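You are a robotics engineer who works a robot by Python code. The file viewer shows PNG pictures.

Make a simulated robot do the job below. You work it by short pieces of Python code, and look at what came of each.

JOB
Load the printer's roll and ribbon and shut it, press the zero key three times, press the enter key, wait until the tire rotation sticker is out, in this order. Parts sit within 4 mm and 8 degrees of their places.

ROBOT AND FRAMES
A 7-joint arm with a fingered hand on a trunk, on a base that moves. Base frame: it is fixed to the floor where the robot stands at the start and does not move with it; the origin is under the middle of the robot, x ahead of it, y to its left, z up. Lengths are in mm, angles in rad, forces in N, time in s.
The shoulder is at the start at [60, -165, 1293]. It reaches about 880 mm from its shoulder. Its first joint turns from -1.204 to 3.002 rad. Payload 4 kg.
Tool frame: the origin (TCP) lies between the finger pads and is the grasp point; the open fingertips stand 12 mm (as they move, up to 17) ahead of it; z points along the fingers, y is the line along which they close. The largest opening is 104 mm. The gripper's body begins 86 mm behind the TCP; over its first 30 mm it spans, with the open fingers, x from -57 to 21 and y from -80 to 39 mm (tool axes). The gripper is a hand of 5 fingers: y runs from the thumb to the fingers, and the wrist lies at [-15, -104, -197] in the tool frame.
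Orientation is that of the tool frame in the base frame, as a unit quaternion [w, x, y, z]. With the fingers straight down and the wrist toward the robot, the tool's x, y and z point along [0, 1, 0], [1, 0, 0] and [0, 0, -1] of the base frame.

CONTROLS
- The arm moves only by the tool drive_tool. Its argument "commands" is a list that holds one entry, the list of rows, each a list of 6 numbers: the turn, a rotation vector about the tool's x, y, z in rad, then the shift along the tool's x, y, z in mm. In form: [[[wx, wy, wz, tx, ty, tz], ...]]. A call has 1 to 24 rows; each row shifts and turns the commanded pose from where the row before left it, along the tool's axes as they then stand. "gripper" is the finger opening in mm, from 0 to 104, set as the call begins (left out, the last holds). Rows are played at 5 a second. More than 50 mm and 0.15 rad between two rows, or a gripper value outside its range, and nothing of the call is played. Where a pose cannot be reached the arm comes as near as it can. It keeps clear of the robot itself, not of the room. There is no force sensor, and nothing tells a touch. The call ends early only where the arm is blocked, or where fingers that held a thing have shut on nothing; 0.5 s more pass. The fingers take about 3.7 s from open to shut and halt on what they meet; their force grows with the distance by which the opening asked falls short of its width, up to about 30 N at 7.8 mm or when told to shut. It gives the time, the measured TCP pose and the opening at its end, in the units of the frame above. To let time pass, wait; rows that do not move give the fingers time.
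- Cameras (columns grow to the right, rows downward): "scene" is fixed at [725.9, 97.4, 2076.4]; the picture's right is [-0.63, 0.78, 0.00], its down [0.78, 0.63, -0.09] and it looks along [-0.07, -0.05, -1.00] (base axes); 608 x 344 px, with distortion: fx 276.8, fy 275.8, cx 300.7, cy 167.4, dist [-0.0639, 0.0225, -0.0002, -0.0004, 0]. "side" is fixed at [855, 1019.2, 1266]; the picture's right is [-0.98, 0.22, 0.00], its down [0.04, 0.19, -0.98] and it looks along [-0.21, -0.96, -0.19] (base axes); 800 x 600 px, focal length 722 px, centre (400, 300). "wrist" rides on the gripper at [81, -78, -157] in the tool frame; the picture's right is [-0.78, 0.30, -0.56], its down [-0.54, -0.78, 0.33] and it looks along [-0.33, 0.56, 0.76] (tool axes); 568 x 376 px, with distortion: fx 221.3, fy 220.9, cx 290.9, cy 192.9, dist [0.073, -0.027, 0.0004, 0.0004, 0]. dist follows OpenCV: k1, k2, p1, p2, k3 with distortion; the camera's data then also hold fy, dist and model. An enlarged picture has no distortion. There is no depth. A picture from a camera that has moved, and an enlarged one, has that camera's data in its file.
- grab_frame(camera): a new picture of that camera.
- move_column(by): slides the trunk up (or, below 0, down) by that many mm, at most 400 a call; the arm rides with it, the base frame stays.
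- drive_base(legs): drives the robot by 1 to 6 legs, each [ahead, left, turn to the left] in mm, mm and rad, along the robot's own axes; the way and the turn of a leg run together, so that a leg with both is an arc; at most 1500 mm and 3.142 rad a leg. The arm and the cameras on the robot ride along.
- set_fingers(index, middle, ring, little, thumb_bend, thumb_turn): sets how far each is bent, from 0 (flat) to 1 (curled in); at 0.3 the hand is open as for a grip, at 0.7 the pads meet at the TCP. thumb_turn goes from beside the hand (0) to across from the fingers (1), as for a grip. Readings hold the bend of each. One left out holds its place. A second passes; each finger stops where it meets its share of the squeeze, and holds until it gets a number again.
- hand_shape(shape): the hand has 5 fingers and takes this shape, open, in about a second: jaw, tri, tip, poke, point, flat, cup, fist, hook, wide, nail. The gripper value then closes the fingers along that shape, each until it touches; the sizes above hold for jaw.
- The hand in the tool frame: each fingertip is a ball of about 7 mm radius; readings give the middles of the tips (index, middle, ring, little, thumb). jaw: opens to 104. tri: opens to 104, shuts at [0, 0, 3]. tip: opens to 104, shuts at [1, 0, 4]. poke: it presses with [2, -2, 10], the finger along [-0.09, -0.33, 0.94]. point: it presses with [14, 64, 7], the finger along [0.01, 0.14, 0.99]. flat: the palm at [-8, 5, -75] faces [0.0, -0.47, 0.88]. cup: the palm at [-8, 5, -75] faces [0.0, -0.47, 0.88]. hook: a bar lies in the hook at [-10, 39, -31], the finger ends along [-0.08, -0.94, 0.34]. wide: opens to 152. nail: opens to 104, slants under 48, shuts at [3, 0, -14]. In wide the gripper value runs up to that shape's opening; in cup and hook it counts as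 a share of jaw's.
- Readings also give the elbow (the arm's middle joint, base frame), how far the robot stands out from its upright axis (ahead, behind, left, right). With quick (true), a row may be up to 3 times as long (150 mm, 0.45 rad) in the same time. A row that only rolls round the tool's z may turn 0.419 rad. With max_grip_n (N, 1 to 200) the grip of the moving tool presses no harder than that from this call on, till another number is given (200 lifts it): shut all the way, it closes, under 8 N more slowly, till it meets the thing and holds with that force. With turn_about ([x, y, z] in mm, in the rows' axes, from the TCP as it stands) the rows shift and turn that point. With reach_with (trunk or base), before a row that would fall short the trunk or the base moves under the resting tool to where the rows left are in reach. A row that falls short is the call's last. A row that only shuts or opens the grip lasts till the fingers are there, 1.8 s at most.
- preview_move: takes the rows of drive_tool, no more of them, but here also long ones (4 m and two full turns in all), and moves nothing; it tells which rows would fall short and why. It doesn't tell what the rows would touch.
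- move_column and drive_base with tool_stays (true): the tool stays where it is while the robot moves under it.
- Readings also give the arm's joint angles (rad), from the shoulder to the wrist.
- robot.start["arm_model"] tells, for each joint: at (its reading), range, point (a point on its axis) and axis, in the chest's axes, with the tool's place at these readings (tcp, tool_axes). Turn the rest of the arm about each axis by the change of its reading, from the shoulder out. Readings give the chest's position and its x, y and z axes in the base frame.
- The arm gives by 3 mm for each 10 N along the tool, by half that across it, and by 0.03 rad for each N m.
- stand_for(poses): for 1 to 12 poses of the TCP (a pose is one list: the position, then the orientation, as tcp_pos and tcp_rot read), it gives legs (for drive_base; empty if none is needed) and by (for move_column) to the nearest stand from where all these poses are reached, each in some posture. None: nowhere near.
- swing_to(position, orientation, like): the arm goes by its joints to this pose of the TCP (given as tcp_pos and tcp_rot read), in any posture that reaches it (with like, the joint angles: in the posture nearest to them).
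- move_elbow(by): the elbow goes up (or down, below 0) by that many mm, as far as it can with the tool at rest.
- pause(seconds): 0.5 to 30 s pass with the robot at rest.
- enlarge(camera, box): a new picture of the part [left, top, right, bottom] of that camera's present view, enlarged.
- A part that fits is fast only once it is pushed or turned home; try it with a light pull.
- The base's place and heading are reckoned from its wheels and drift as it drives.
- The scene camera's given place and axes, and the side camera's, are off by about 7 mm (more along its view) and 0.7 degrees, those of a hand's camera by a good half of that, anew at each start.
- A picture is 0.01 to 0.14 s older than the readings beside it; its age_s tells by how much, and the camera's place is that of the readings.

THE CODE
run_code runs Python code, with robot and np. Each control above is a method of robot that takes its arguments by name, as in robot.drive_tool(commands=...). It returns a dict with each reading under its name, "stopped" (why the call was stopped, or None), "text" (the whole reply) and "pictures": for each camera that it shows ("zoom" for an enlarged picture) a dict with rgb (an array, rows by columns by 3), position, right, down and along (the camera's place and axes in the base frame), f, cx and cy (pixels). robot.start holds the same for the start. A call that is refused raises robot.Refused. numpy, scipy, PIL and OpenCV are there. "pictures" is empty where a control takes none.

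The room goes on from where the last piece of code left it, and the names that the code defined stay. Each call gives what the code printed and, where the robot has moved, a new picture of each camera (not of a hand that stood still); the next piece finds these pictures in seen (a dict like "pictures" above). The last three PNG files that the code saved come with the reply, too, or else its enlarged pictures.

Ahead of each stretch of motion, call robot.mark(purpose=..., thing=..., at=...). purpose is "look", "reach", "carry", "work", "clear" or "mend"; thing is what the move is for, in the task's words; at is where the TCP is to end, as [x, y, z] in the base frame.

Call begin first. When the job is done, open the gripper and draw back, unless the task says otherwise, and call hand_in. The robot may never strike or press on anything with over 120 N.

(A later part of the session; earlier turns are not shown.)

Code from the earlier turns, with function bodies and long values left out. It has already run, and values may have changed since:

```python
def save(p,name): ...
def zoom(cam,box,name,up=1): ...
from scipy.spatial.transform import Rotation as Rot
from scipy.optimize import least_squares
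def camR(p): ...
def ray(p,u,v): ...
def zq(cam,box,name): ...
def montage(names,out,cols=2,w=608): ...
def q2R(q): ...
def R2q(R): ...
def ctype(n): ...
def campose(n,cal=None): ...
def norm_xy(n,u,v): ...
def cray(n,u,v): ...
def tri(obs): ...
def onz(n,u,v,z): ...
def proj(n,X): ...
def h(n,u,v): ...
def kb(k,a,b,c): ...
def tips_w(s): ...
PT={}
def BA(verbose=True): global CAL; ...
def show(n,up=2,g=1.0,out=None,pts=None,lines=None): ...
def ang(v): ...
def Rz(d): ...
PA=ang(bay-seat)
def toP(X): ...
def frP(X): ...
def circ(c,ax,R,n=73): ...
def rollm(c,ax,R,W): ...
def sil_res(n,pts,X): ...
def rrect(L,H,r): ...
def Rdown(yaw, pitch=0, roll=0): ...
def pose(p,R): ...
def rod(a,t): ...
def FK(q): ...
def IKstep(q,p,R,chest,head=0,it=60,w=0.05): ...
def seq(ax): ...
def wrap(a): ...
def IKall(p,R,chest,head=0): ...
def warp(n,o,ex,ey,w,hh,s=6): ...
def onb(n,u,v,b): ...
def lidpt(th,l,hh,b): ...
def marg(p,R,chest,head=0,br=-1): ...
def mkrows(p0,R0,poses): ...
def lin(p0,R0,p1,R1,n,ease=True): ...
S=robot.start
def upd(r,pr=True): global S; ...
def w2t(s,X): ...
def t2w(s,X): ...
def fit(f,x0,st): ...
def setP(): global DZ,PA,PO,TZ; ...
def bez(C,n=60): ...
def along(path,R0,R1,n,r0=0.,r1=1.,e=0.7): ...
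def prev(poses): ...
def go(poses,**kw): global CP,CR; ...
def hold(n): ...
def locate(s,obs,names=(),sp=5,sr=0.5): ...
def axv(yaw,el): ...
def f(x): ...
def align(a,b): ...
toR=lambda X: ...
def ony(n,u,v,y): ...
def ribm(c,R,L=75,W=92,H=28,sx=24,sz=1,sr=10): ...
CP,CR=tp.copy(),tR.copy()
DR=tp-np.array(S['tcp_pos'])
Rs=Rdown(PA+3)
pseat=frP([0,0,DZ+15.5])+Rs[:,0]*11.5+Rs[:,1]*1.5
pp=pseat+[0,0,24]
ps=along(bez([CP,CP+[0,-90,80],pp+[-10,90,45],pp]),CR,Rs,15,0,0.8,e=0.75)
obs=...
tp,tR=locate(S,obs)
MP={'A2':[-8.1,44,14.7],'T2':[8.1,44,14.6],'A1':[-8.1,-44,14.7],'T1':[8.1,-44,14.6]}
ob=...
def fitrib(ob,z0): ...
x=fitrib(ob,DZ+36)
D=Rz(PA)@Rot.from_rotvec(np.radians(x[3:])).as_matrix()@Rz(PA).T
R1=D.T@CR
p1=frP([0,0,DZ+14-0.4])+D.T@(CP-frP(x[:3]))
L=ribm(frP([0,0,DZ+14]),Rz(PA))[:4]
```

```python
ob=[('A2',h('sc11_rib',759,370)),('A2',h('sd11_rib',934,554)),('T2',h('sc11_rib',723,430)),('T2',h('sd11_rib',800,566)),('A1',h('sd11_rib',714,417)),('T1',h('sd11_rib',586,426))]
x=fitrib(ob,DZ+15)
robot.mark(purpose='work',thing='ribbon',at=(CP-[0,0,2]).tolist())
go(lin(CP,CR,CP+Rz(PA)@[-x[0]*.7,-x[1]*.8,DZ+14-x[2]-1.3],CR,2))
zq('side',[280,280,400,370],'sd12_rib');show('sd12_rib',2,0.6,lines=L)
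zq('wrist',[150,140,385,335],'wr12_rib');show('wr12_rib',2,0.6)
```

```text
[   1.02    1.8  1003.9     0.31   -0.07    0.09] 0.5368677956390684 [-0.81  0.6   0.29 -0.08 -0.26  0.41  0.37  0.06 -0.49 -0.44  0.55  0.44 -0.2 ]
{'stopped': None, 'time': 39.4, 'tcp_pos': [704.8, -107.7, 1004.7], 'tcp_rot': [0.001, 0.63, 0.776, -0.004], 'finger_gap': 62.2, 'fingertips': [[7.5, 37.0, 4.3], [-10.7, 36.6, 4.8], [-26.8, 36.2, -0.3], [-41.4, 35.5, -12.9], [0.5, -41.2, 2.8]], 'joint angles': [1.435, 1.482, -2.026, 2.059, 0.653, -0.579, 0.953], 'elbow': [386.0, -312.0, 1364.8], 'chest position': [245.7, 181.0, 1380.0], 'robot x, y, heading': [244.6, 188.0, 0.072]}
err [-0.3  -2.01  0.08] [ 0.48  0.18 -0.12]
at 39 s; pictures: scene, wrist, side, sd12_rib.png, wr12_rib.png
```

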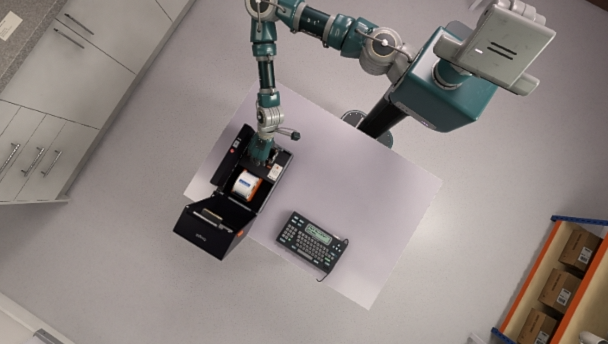

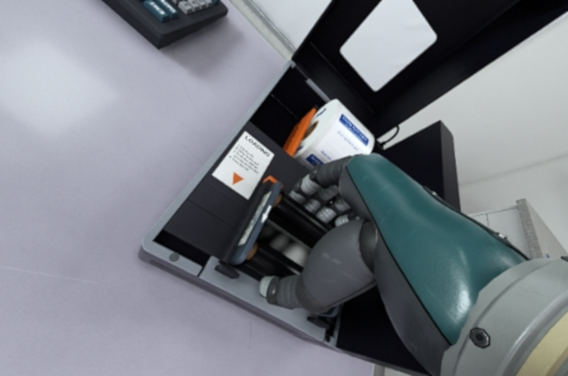

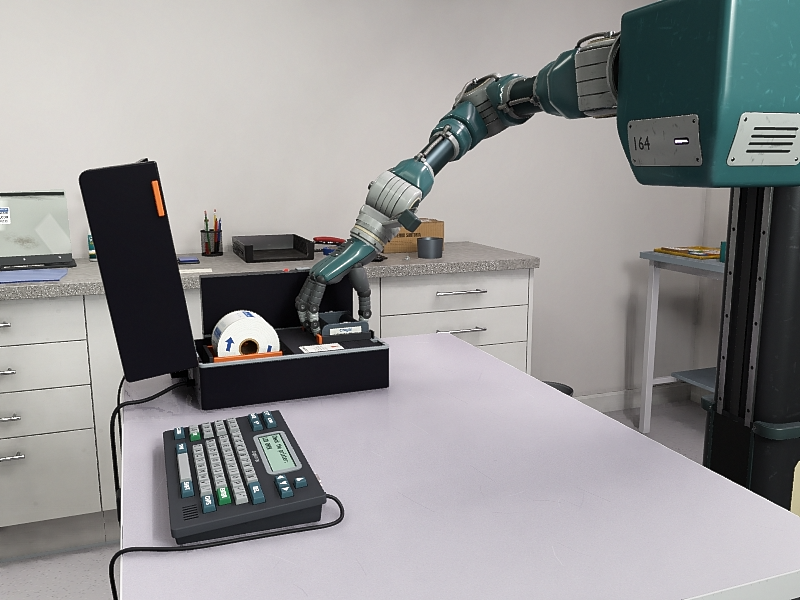

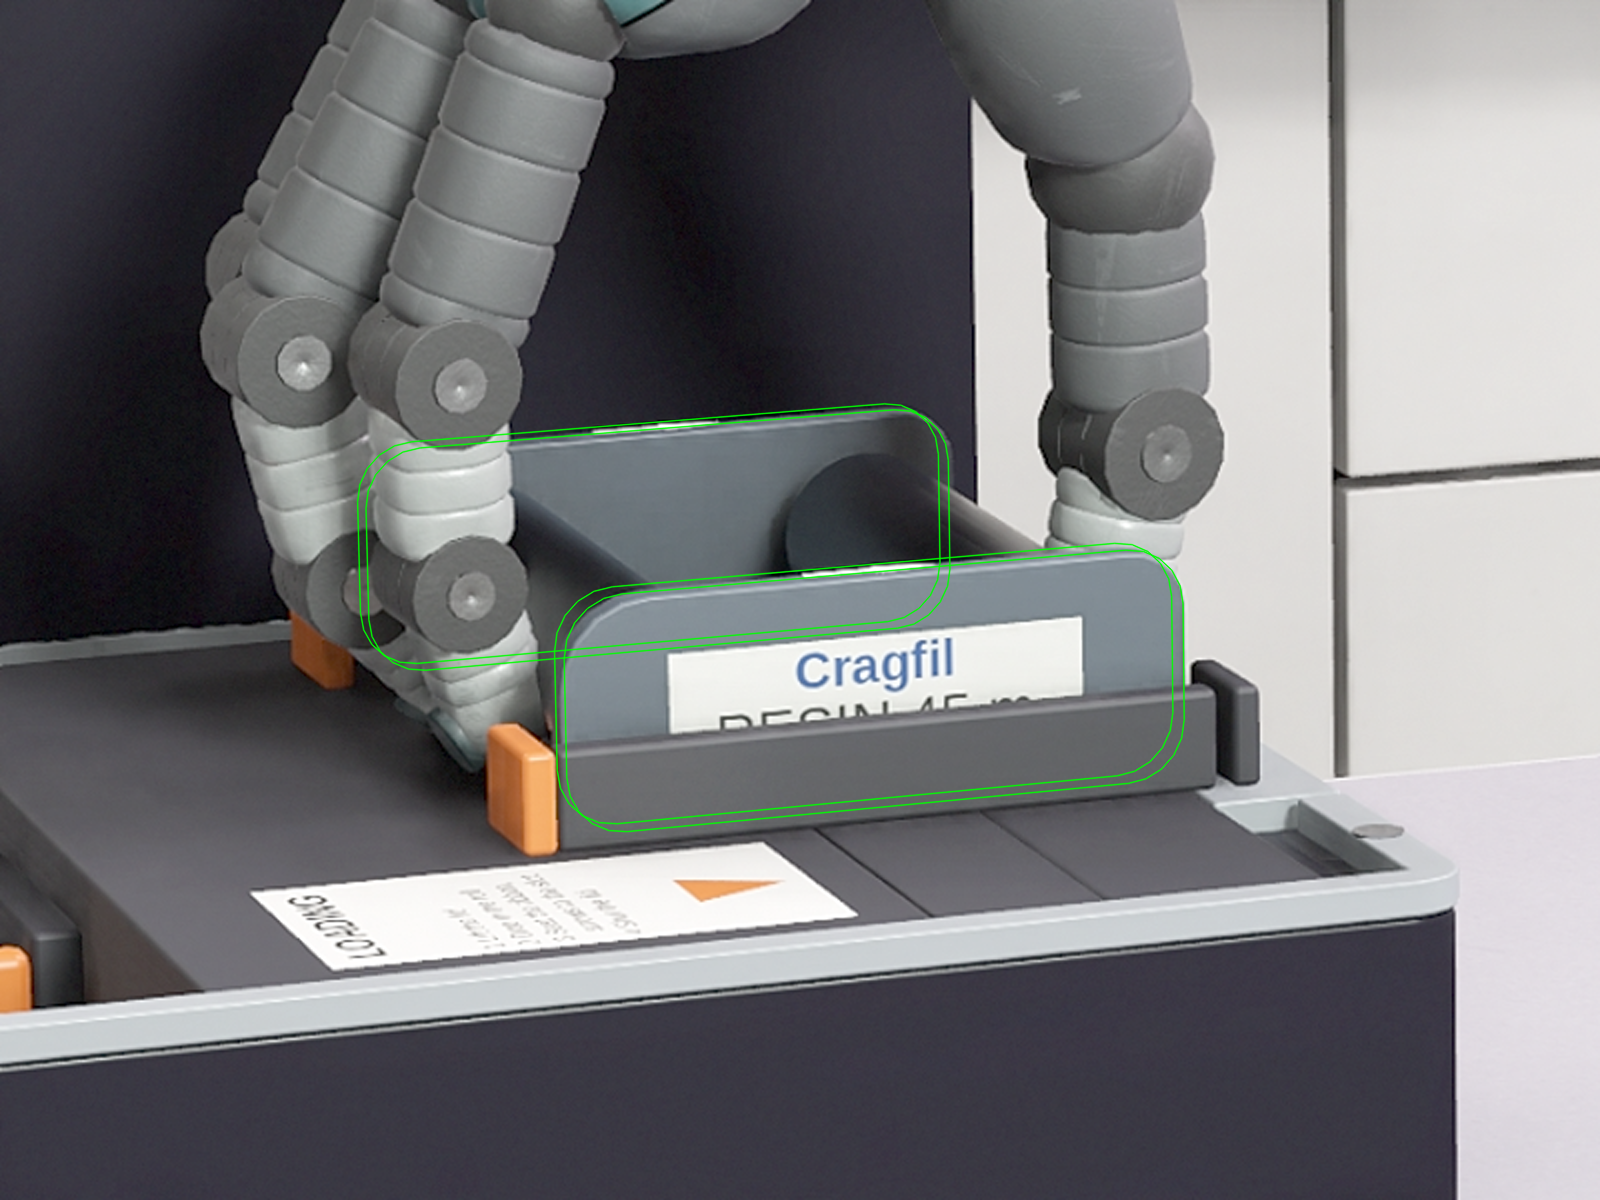

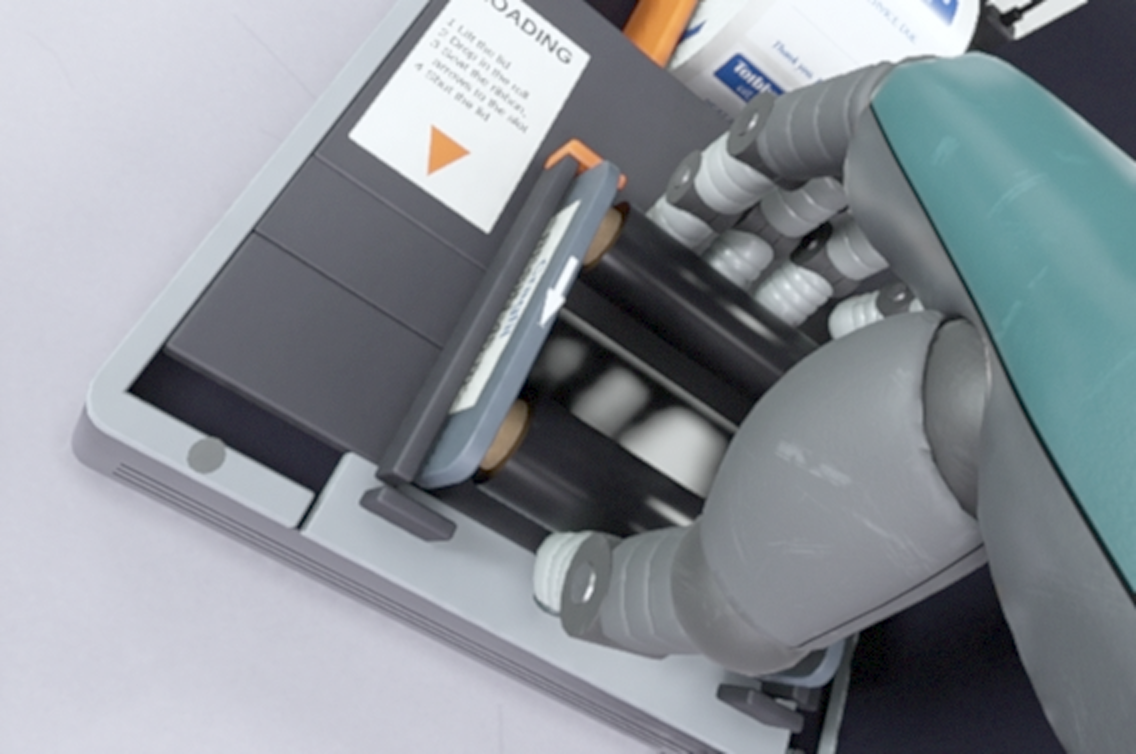

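```python
obs=[(h('wr12_rib',*p),PT[k]) for k,p in {'lab1':(488,233),'lab2':(348,135),'lab4':(591,56),'dot':(206,455)}.items()]
tp,tR=locate(S,obs);print(tp-CP);CP,CR=tp.copy(),tR.copy();DR=tp-np.array(S['tcp_pos'])
HZ=DZ-0.3;HA=227.5
for n,p in [('sd_lidtop',(578,108)),('sd_lidtop',(680,598)),('sd_lidtop',(58,245)),('sd_lidtop',(140,598)),('sd_lidtop',(110,172)),('sd_lid',(272,519)),('sd_lid',(425,487))]:
    X=onb(n,*p,101);t=np.radians(98);d=X[[0,2]]-[HA,HZ];print(X,'l,h',np.array([d@[-np.cos(t),np.sin(t)],d@[np.sin(t),np.cos(t)]]))
robot.mark(purpose='clear',thing='ribbon',at=(CP+[0,0,40]-DR).tolist())
go(hold(1),gripper=88)
pl=lidpt(98,276+36,47,74);Rl=Rdown(PA,-6)
path=np.vstack([CP,bez([CP+[0,0,30],CP+[0,0,140],frP([110,60,1370]),pl])])
ps=along(path,CR,Rl,18,0.1,0.9,e=0.75)
print([toP(p).round().tolist() for p,R in ps]);print([float(round(marg(p,R,[249,184,1380],4)[0],2)) for p,R in ps])
ok=prev(ps)
zq('wrist',[150,140,385,335],'wr13_rib');show('wr13_rib',2,0.6)
```

```text
true-read [ 4.83  3.87 -0.41 -0.03  0.03  0.25] res [0.15 0.11 0.17 0.05]
[ 4.53  1.86 -0.32]
[ 265.71  101.   1262.13] l,h [275.73  -0.16]
[ 252.5   101.   1167.96] l,h [180.64  -0.15]
[ 358.7   101.   1237.31] l,h [264.1   95.37]
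[ 349.65  101.   1171.66] l,h [197.82  95.55]
[ 348.85  101.   1250.55] l,h [275.83  83.77]
[320.6  101.   975.81] l,h [-0.16 94.04]
[228.59 101.   986.18] l,h [-2.7   1.48]
{'stopped': None, 'time': 40.8, 'tcp_pos': [704.9, -107.8, 1004.9], 'tcp_rot': [0.002, 0.631, 0.776, -0.005], 'finger_gap': 88.6, 'fingertips': [[6.6, 51.4, 4.0], [-11.8, 50.8, 4.4], [-28.0, 51.7, -0.4], [-41.8, 48.0, -13.4], [0.1, -51.8, 2.8]], 'joint angles': [1.435, 1.482, -2.026, 2.059, 0.653, -0.579, 0.953], 'elbow': [386.0, -312.0, 1364.8], 'chest position': [245.7, 181.1, 1380.0], 'robot x, y, heading': [244.6, 188.0, 0.072]}
err [-4.73 -3.97  0.61] [-0.13 -0.05 -0.34]
[[4.0, 11.0, 1015.0], [4.0, 11.0, 1032.0], [5.0, 11.0, 1054.0], [9.0, 13.0, 1081.0], [17.0, 16.0, 1111.0], [28.0, 20.0, 1143.0], [44.0, 26.0, 1176.0], [63.0, 32.0, 1208.0], [87.0, 38.0, 1238.0], [115.0, 45.0, 1264.0], [146.0, 52.0, 1285.0], [179.0, 58.0, 1299.0], [212.0, 63.0, 1306.0], [243.0, 67.0, 1308.0], [270.0, 70.0, 1305.0], [291.0, 72.0, 1300.0], [308.0, 73.0, 1295.0], [317.0, 74.0, 1291.0]]
[0.45, 0.43, 0.4, 0.38, 0.37, 0.38, 0.41, 0.47, 0.51, 0.54, 0.62, 0.72, 0.79, 0.8, 0.8, 0.81, 0.82, 0.77]
max step 38.9 0.01
every row is in reach
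fingertips at the last pose, as now bent (base frame): [[1050.0, 20.0, 1282.0], [1052.0, 3.0, 1282.0], [1056.0, -14.0, 1286.0], [1056.0, -28.0, 1300.0], [949.0, -3.0, 1293.0]]
at 41 s; pictures: scene, wrist, side, wr13_rib.png
```

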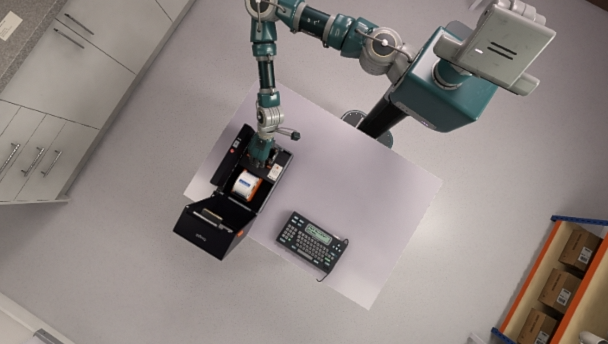

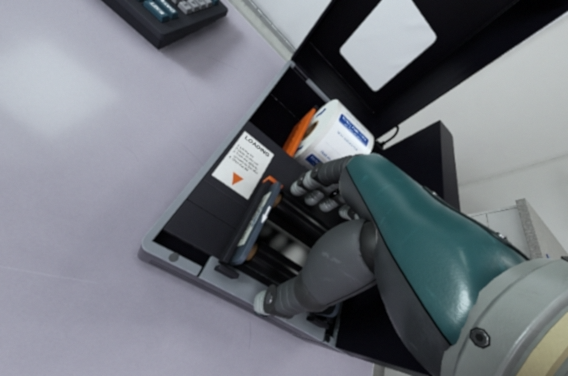

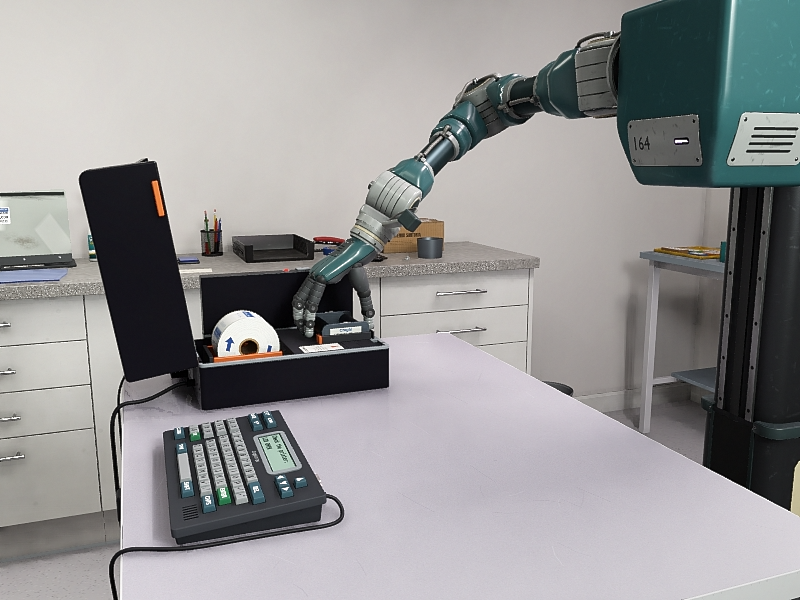

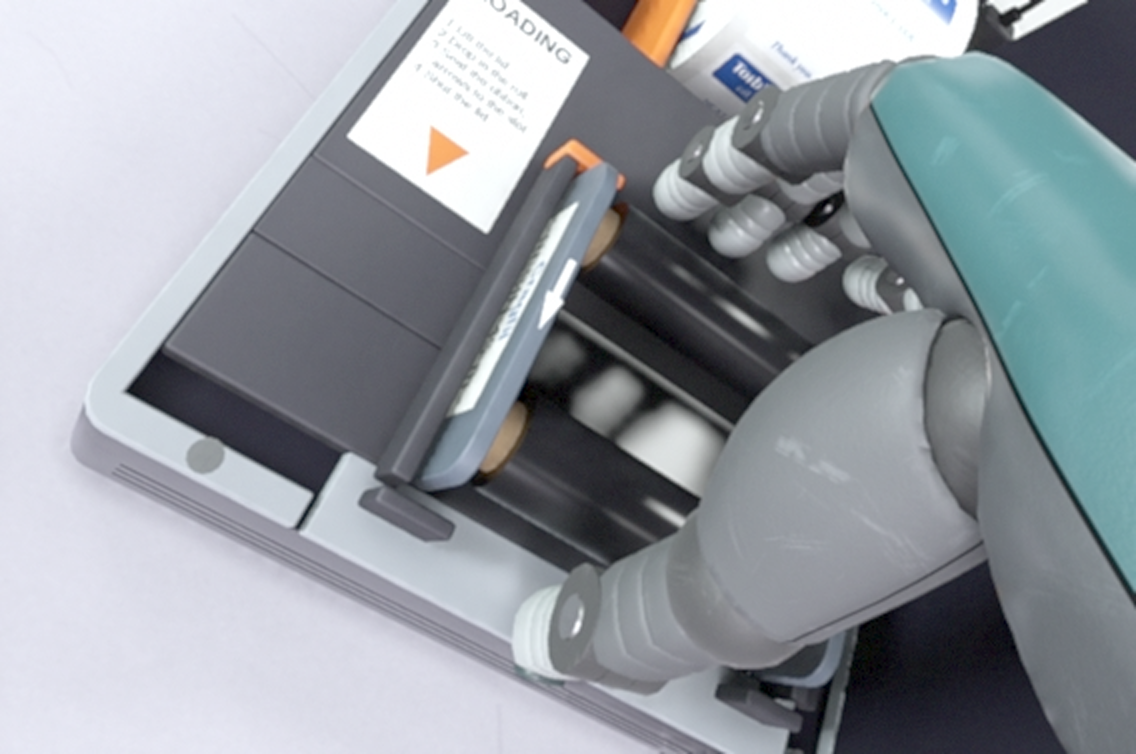

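```python
robot.mark(purpose='reach',thing='printer lid',at=(lidpt(98,245,47,74)-DR).tolist())
go(ps)
upd(robot.hand_shape(shape='wide'));print(S['bend'])
zq('scene',[238,133,294,175],'sc14_rib');show('sc14_rib',2,0.6,lines=L)
zq('scene',[218,160,278,210],'sc14_roll');show('sc14_roll',2,0.7,lines=rollm(frP([149.2,0,988]),axv(PA-90,0),46.1,61.7))
zq('side',[50,60,230,195],'sd14_hand');show('sd14_hand',2,0.8,pts=CP+np.array(S['fingertips'])@CR.T)
```

```text
{'stopped': None, 'time': 45.4, 'tcp_pos': [1002.5, 5.9, 1289.6], 'tcp_rot': [-0.031, 0.648, 0.76, -0.041], 'finger_gap': 88.6, 'fingertips': [[6.6, 51.4, 4.0], [-11.8, 50.8, 4.4], [-28.0, 51.7, -0.4], [-42.6, 48.5, -15.4], [0.1, -51.8, 2.8]], 'joint angles': [1.798, 0.564, -1.642, 0.881, 1.553, -1.201, 0.244], 'elbow': [615.5, -118.4, 1442.9], 'chest position': [249.7, 183.3, 1380.1], 'robot x, y, heading': [244.6, 188.0, 0.072]}
err [-5.6  -4.02 -1.88] [-0.32 -0.17 -0.35]
{'stopped': None, 'time': 46.3, 'tcp_pos': [1002.4, 5.9, 1289.9], 'tcp_rot': [-0.031, 0.648, 0.76, -0.041], 'finger_gap': 150.3, 'fingertips': [[6.1, 81.8, -13.5], [-10.8, 81.8, -12.2], [-27.9, 80.2, -15.1], [-44.9, 73.7, -32.1], [-0.8, -83.7, -13.9]], 'joint angles': [1.798, 0.564, -1.642, 0.881, 1.553, -1.201, 0.243], 'elbow': [617.2, -117.6, 1448.4], 'chest position': [249.7, 183.3, 1380.1], 'robot x, y, heading': [244.7, 188.0, 0.072]}
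[0.14, 0.16, 0.15, 0.06, 0.0, 1.0]
at 46 s; pictures: scene, wrist, side, sc14_rib.png, sc14_roll.png, sd14_hand.png
```

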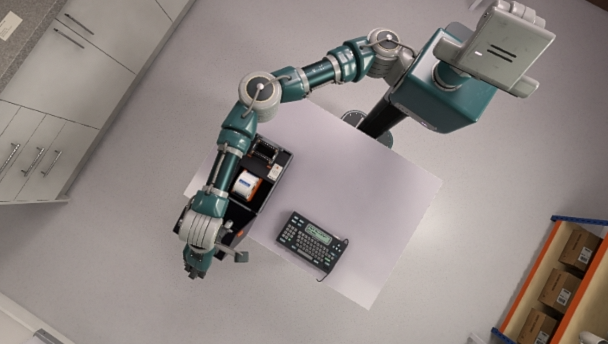

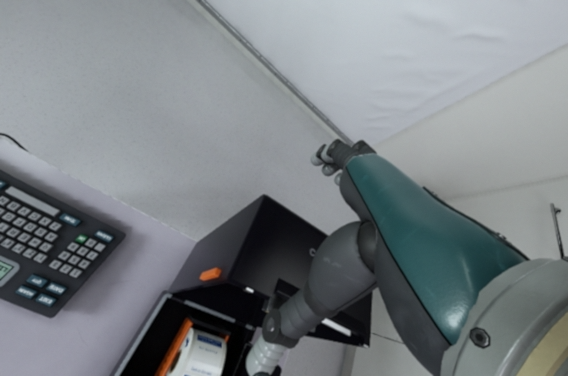

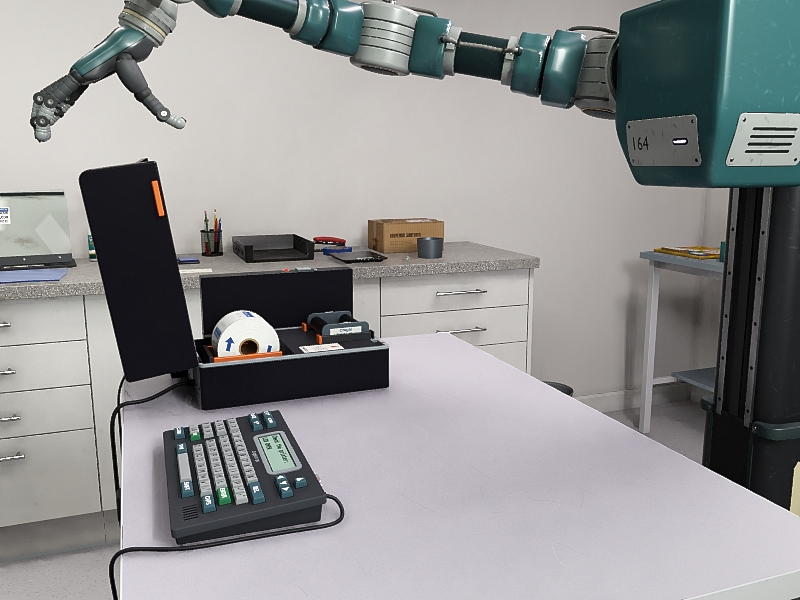

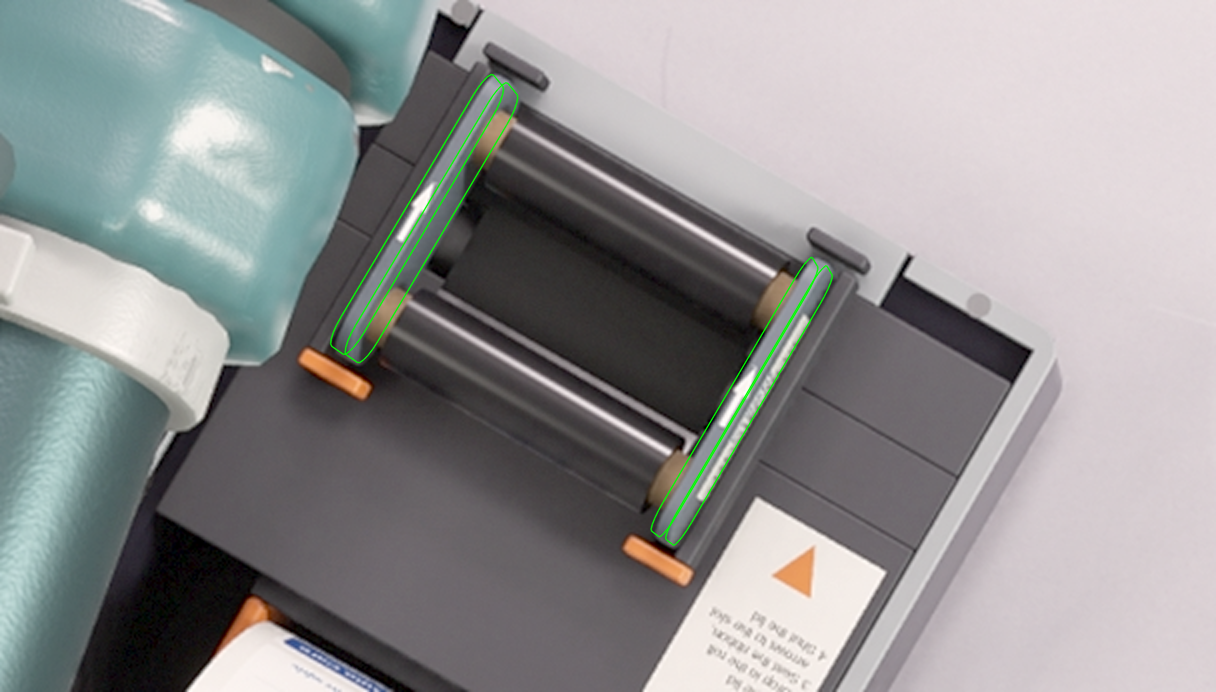

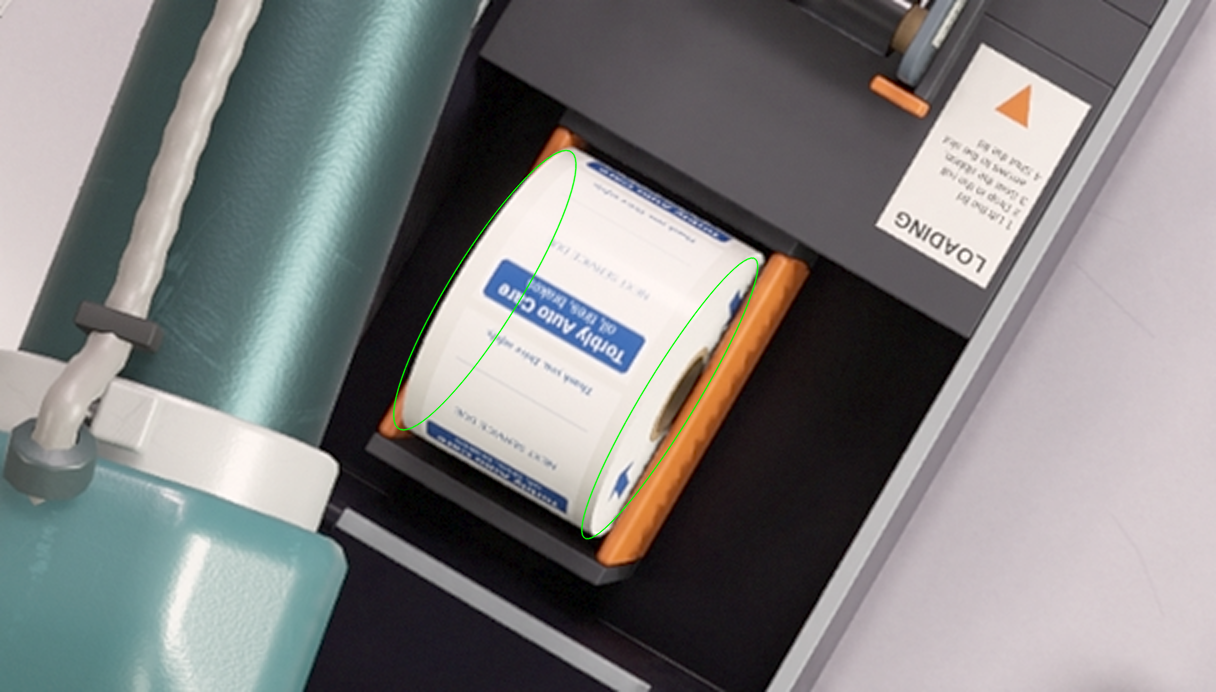

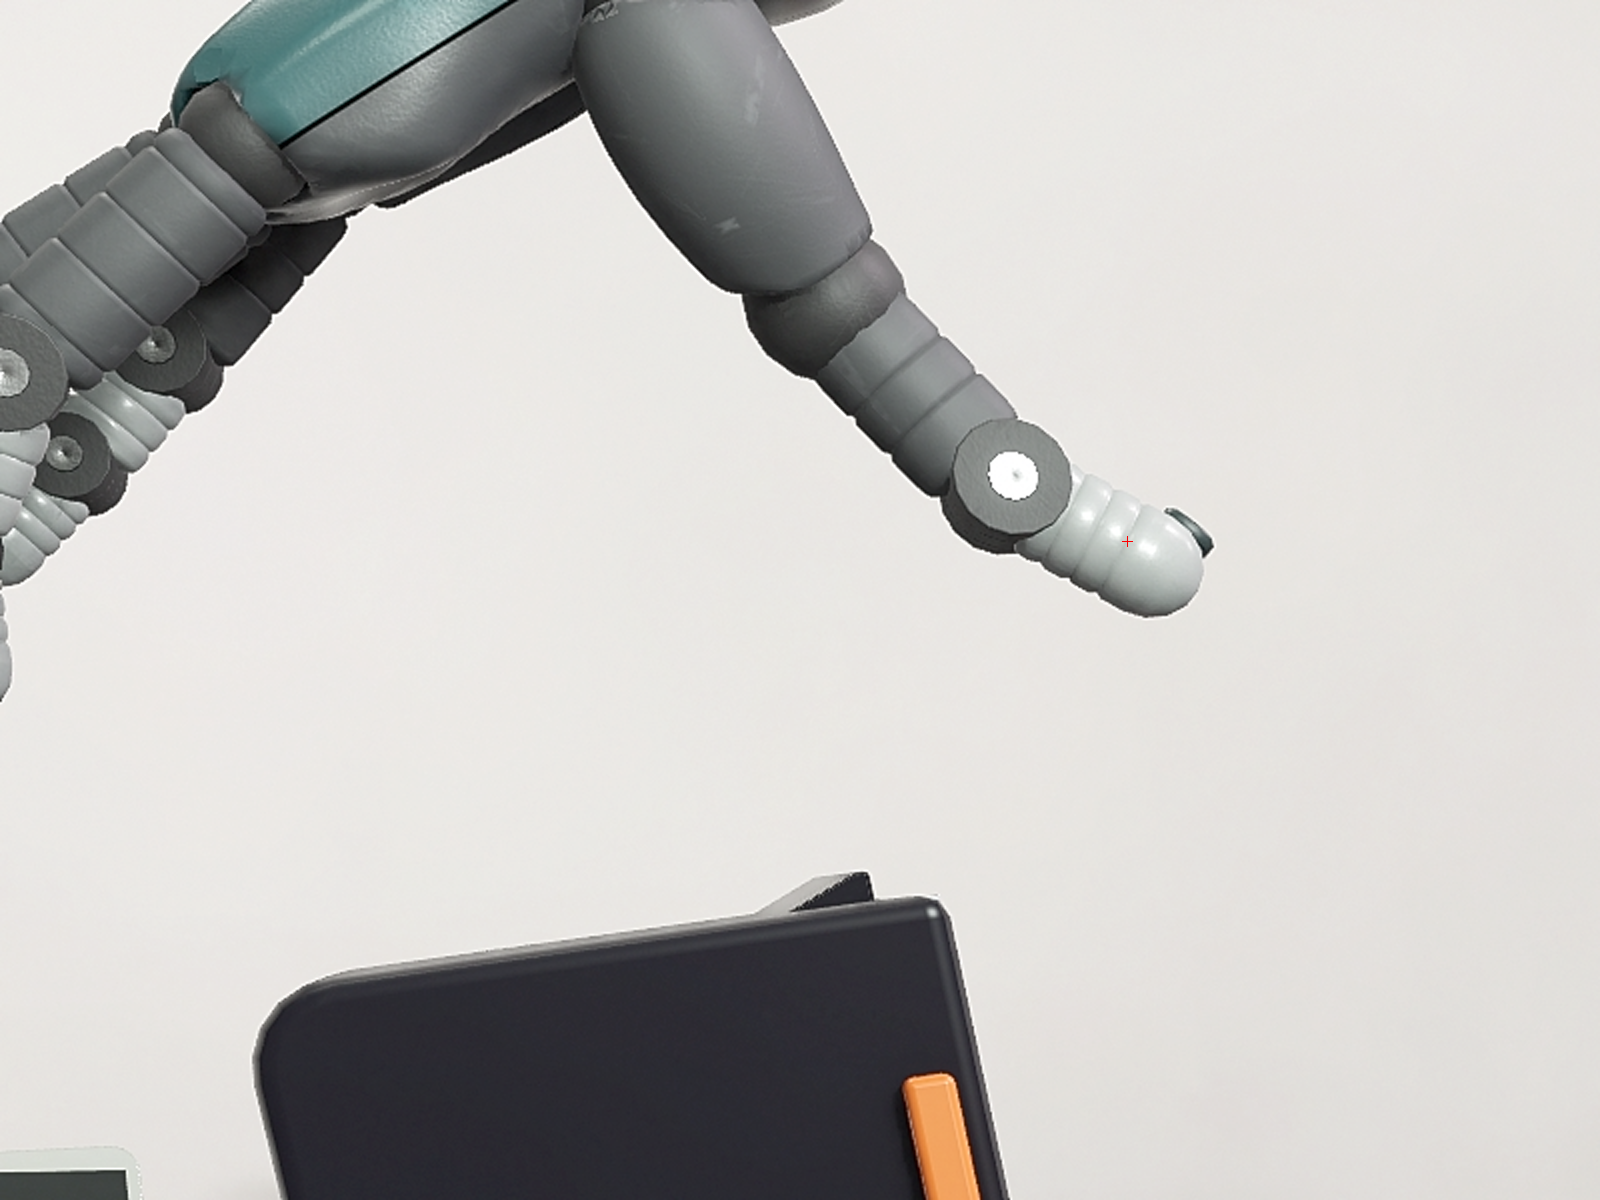

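```python
zq('side',[10,15,230,180],'sd14_hand2');show('sd14_hand2',2,0.8,pts=CP+np.array(S['fingertips'])@CR.T)
zq('wrist',[140,180,400,376],'wr14_lid');show('wr14_lid',2,0.6,pts=[lidpt(98,276,0,b) for b in (101,74,59,-59,-71)])
def lidpose(th,tau,E,b=76,yaw=0):
    R=Rdown(PA,90-th-tau);return lidpt(th,276,0,b)-R@[0,E[0],E[1]],R
def sched(th):
    u=np.clip((98-th)/60,0,1);u=1-(1-u)**2
    return 26*u,(-29-7*u,-30+18*u)
ths=np.linspace(98,6,20);arc=[lidpose(t,*sched(t)) for t in ths]
for t,(p,R) in zip(ths,arc): print(round(t),toP(p).round(),*marg(p,R,[252,186,1380],4))
prev(arc)
```

```text
98 [ 290.   76. 1229.] 0.8745938225871495 [ 1.73  0.65 -1.69  1.04  1.54 -1.13  0.32] [ 613.51 -143.91 1422.32]
93 [ 269.   76. 1234.] 0.8663024268487827 [ 1.75  0.73 -1.7   1.19  1.51 -1.13  0.4 ] [ 598.32 -166.91 1425.84]
88 [ 248.   76. 1237.] 0.855692529300891 [ 1.77  0.81 -1.71  1.33  1.47 -1.12  0.47] [ 582.06 -187.96 1427.93]
83 [ 226.   76. 1238.] 0.8179394382902687 [ 1.8   0.88 -1.72  1.46  1.43 -1.11  0.53] [ 564.72 -207.38 1428.61]
79 [ 205.   76. 1238.] 0.7432746455521848 [ 1.81  0.96 -1.74  1.59  1.39 -1.09  0.6 ] [ 546.31 -225.33 1427.91]
74 [ 184.   76. 1235.] 0.689499911435111 [ 1.35  1.   -1.11  1.71  1.15 -1.32  0.57] [ 537.34 -235.17 1345.08]
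69 [ 163.   76. 1231.] 0.6521694735266126 [ 1.16  1.03 -0.9   1.83  1.06 -1.35  0.58] [ 519.69 -243.66 1316.52]
64 [ 143.   76. 1225.] 0.573486593722971 [ 1.05  1.09 -0.81  1.94  1.02 -1.32  0.62] [ 496.77 -256.71 1306.53]
59 [ 123.   76. 1217.] 0.4653728593835087 [ 1.19  1.23 -1.07  2.05  1.01 -1.15  0.75] [ 466.66 -279.8  1341.44]
54 [ 104.   76. 1208.] 0.3644890308791169 [ 1.9   1.33 -1.94  2.15  0.94 -0.9   0.97] [ 439.69 -292.56 1405.3 ]
50 [  86.   76. 1196.] 0.27334587941176647 [ 1.94  1.41 -2.04  2.24  0.78 -0.85  1.07] [ 416.46 -300.76 1397.96]
45 [  69.   76. 1184.] 0.1955596408275384 [ 2.03  1.48 -2.22  2.32  0.56 -0.8   1.2 ] [ 393.67 -306.88 1390.35]
40 [  54.   76. 1170.] 0.13591770850584073 [ 0.04  1.52 -0.3   2.38  0.35 -0.78  1.24] [ 365.32 -311.23 1357.77]
35 [  39.   76. 1154.] 0.10009875685627057 [-0.3   0.86  0.21  2.41  0.47 -0.92  0.53] [ 295.35 -238.02 1166.12]
30 [  26.   76. 1138.] 0.07150445690547147 [ 1.69  1.63 -2.27  2.42 -0.36 -0.74  1.75] [ 342.7  -313.88 1366.5 ]
25 [  14.   76. 1120.] 0.09701904765187286 [ 0.55  1.6  -1.32  2.4  -0.72 -0.84  2.03] [ 354.11 -313.2  1375.14]
21 [   3.   76. 1102.] -0.4487082397582811 [ 2.39  2.13 -3.01  2.35 -0.71 -0.48  1.58] [ 234.34 -269.98 1235.14]
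16 [  -5.   76. 1083.] 0.213326051460746 [ 1.18  1.49 -2.23  2.28 -1.16 -1.11  2.31] [ 381.37 -308.26 1351.46]
11 [ -12.   76. 1063.] 0.30515167483908745 [-0.18  1.39 -0.89  2.18 -1.36 -1.07  2.33] [ 343.95 -305.4  1303.72]
6 [ -18.   76. 1042.] 0.41331933742693305 [-0.25  1.29 -0.84  2.07 -1.53 -1.11  2.41] [ 329.37 -296.51 1270.12]
max step 68.4 0.085
every row is in reach
fingertips at the last pose, as now bent (base frame): [[700.0, -35.0, 1118.0], [705.0, -52.0, 1117.0], [704.0, -69.0, 1117.0], [689.0, -89.0, 1120.0], [616.0, -57.0, 978.0]]
at 46 s; pictures: scene, wrist, side, sd14_hand2.png, wr14_lid.png
```

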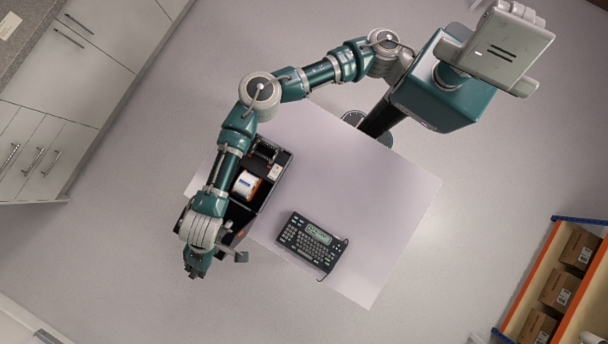

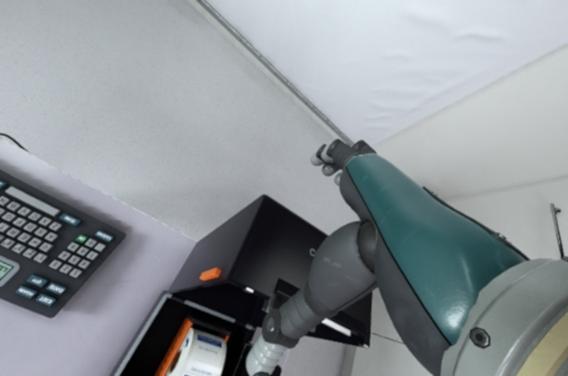

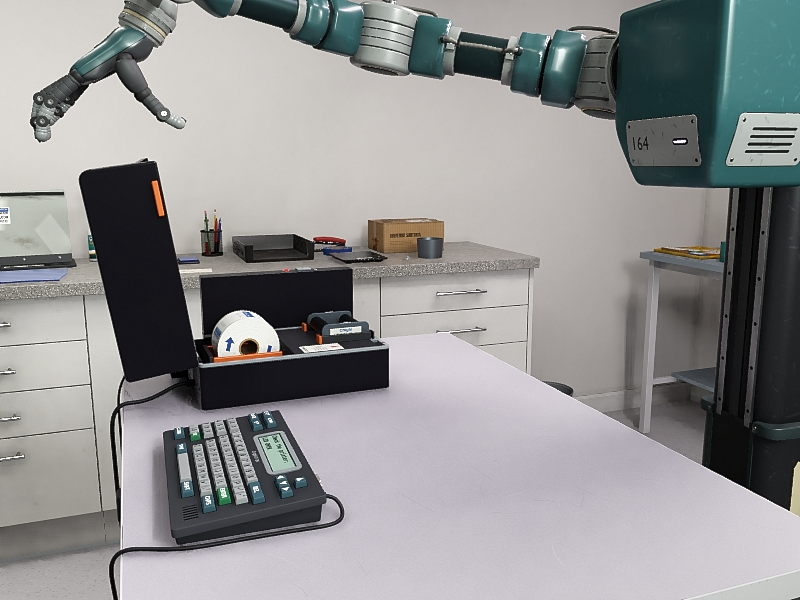

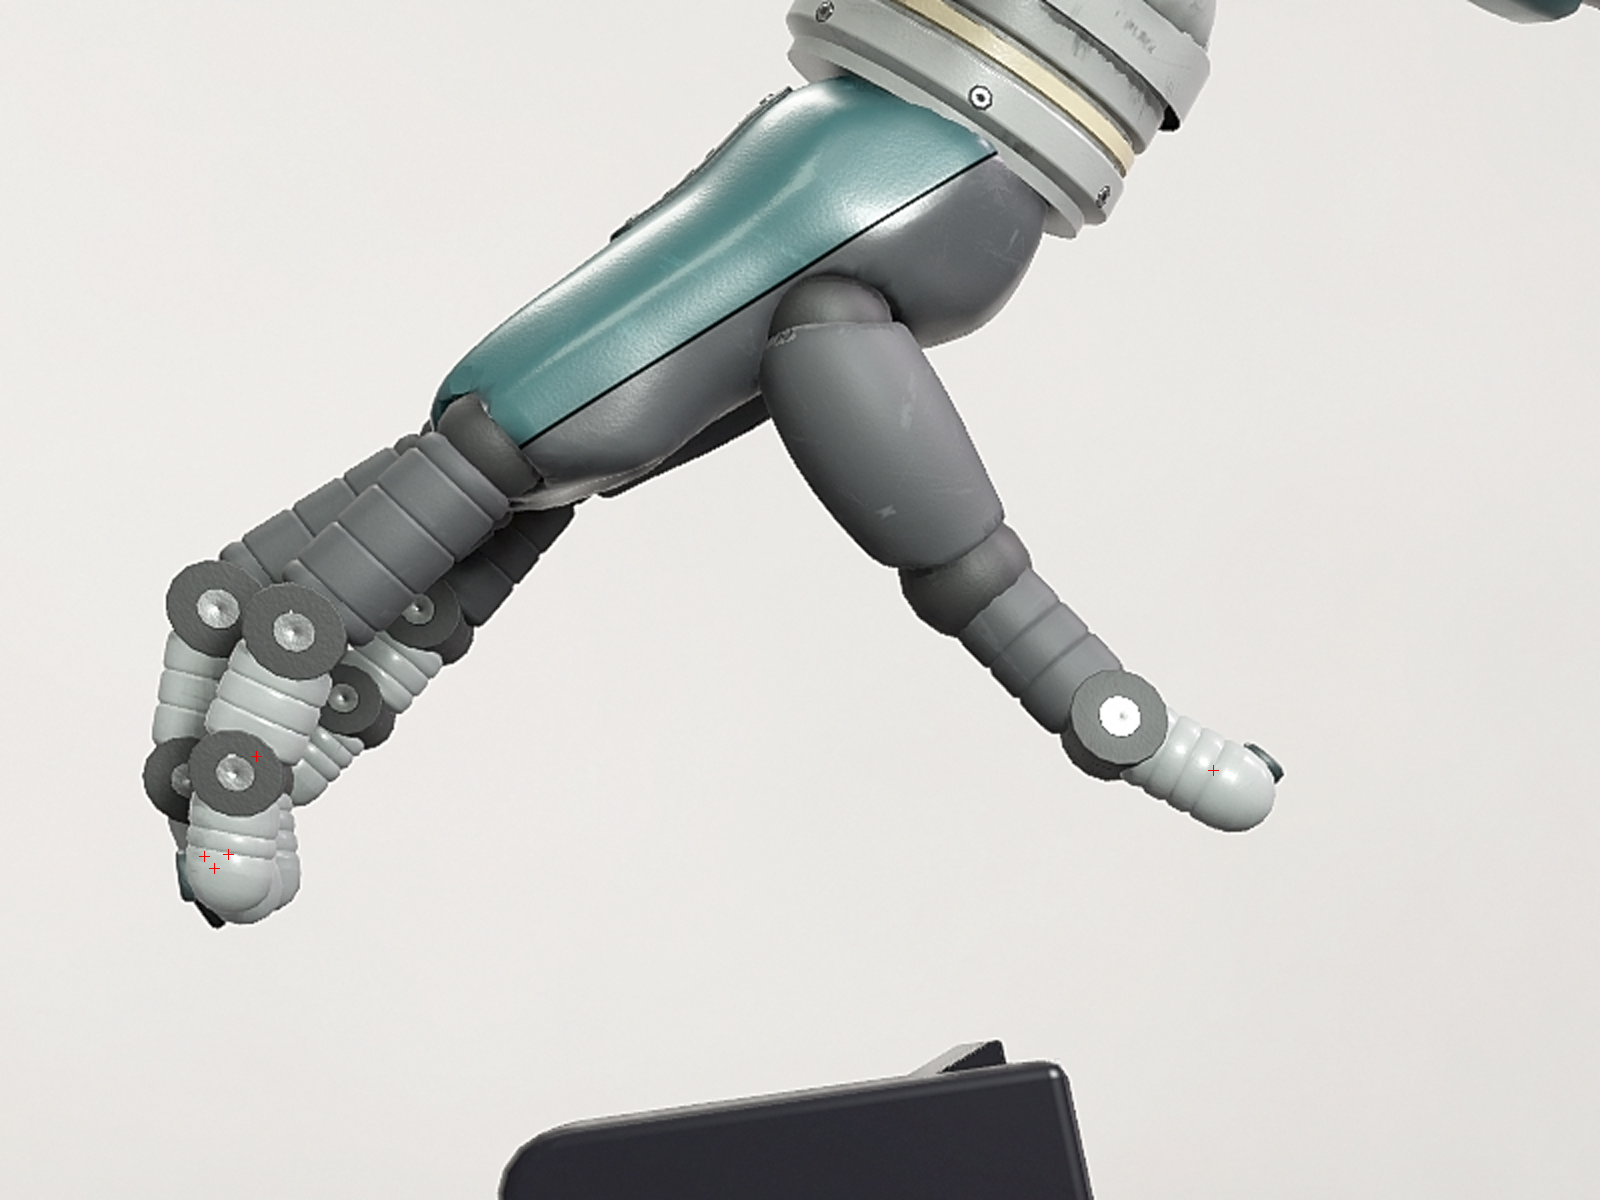

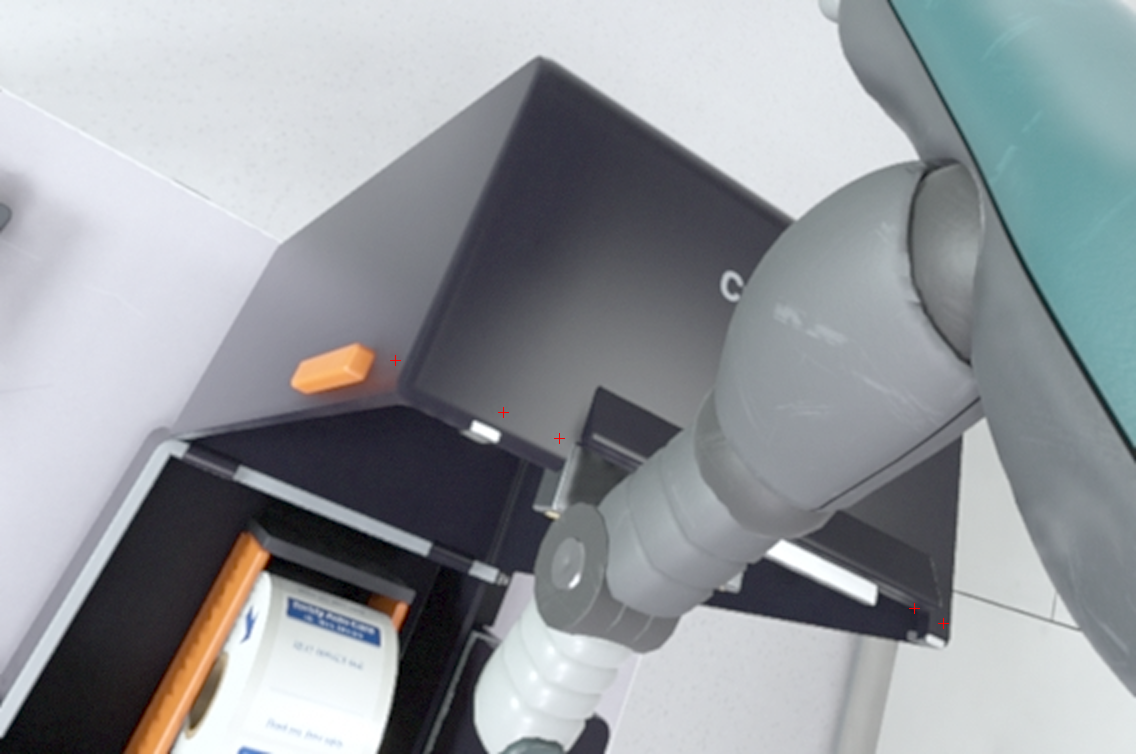

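```python
zq('wrist',[0,175,180,325],'wr14_kb');show('wr14_kb',2,pts=[PT[k] for k in ('n0','ok','n1')])
def lidline(th,b):
    o=[(0,0),(276,0)]+[(264+12*np.cos(a),83+12*np.sin(a)) for a in np.linspace(0,np.pi/2,6)]+[(0,95),(0,0)]
    return [lidpt(th,l,hh,b) for l,hh in o]
show('sd14_hand2',1,0.8,lines=[lidline(98,101)])
J={'iT':(229,868,6),'iD':(235,773,14),'iP':(293,631,16),'iM':(483,452,8),'mP':(216,608,-2),'lD':(343,697,-37),'lP':(419,608,-36),'lT':(290,770,-45),'tT':(1235,790,0),'tI':(1119,716,10),'tM':(965,580,0),'palm':(600,497,-30)}
for k,(u,v,x) in J.items(): print(k,(frP(onb(*h('sd14_hand2',u,v),74+x))-CP)@CR)
```

```text
iT [  6.    78.43 -11.36]
iD [ 14.    74.1  -26.18]
iP [ 16.    60.96 -47.99]
iM [  8.    26.84 -75.28]
mP [ -2.    72.83 -54.  ]
lD [-37.    57.58 -40.45]
lP [-36.    42.56 -54.42]
lT [-45.    68.76 -29.29]
tT [ -0.   -86.82 -10.11]
tI [ 10.   -68.18 -24.02]
tM [ -0.   -46.98 -49.67]
palm [-30.     9.74 -70.5 ]
at 46 s; pictures: wr14_kb.png, sd14_hand2.png
```

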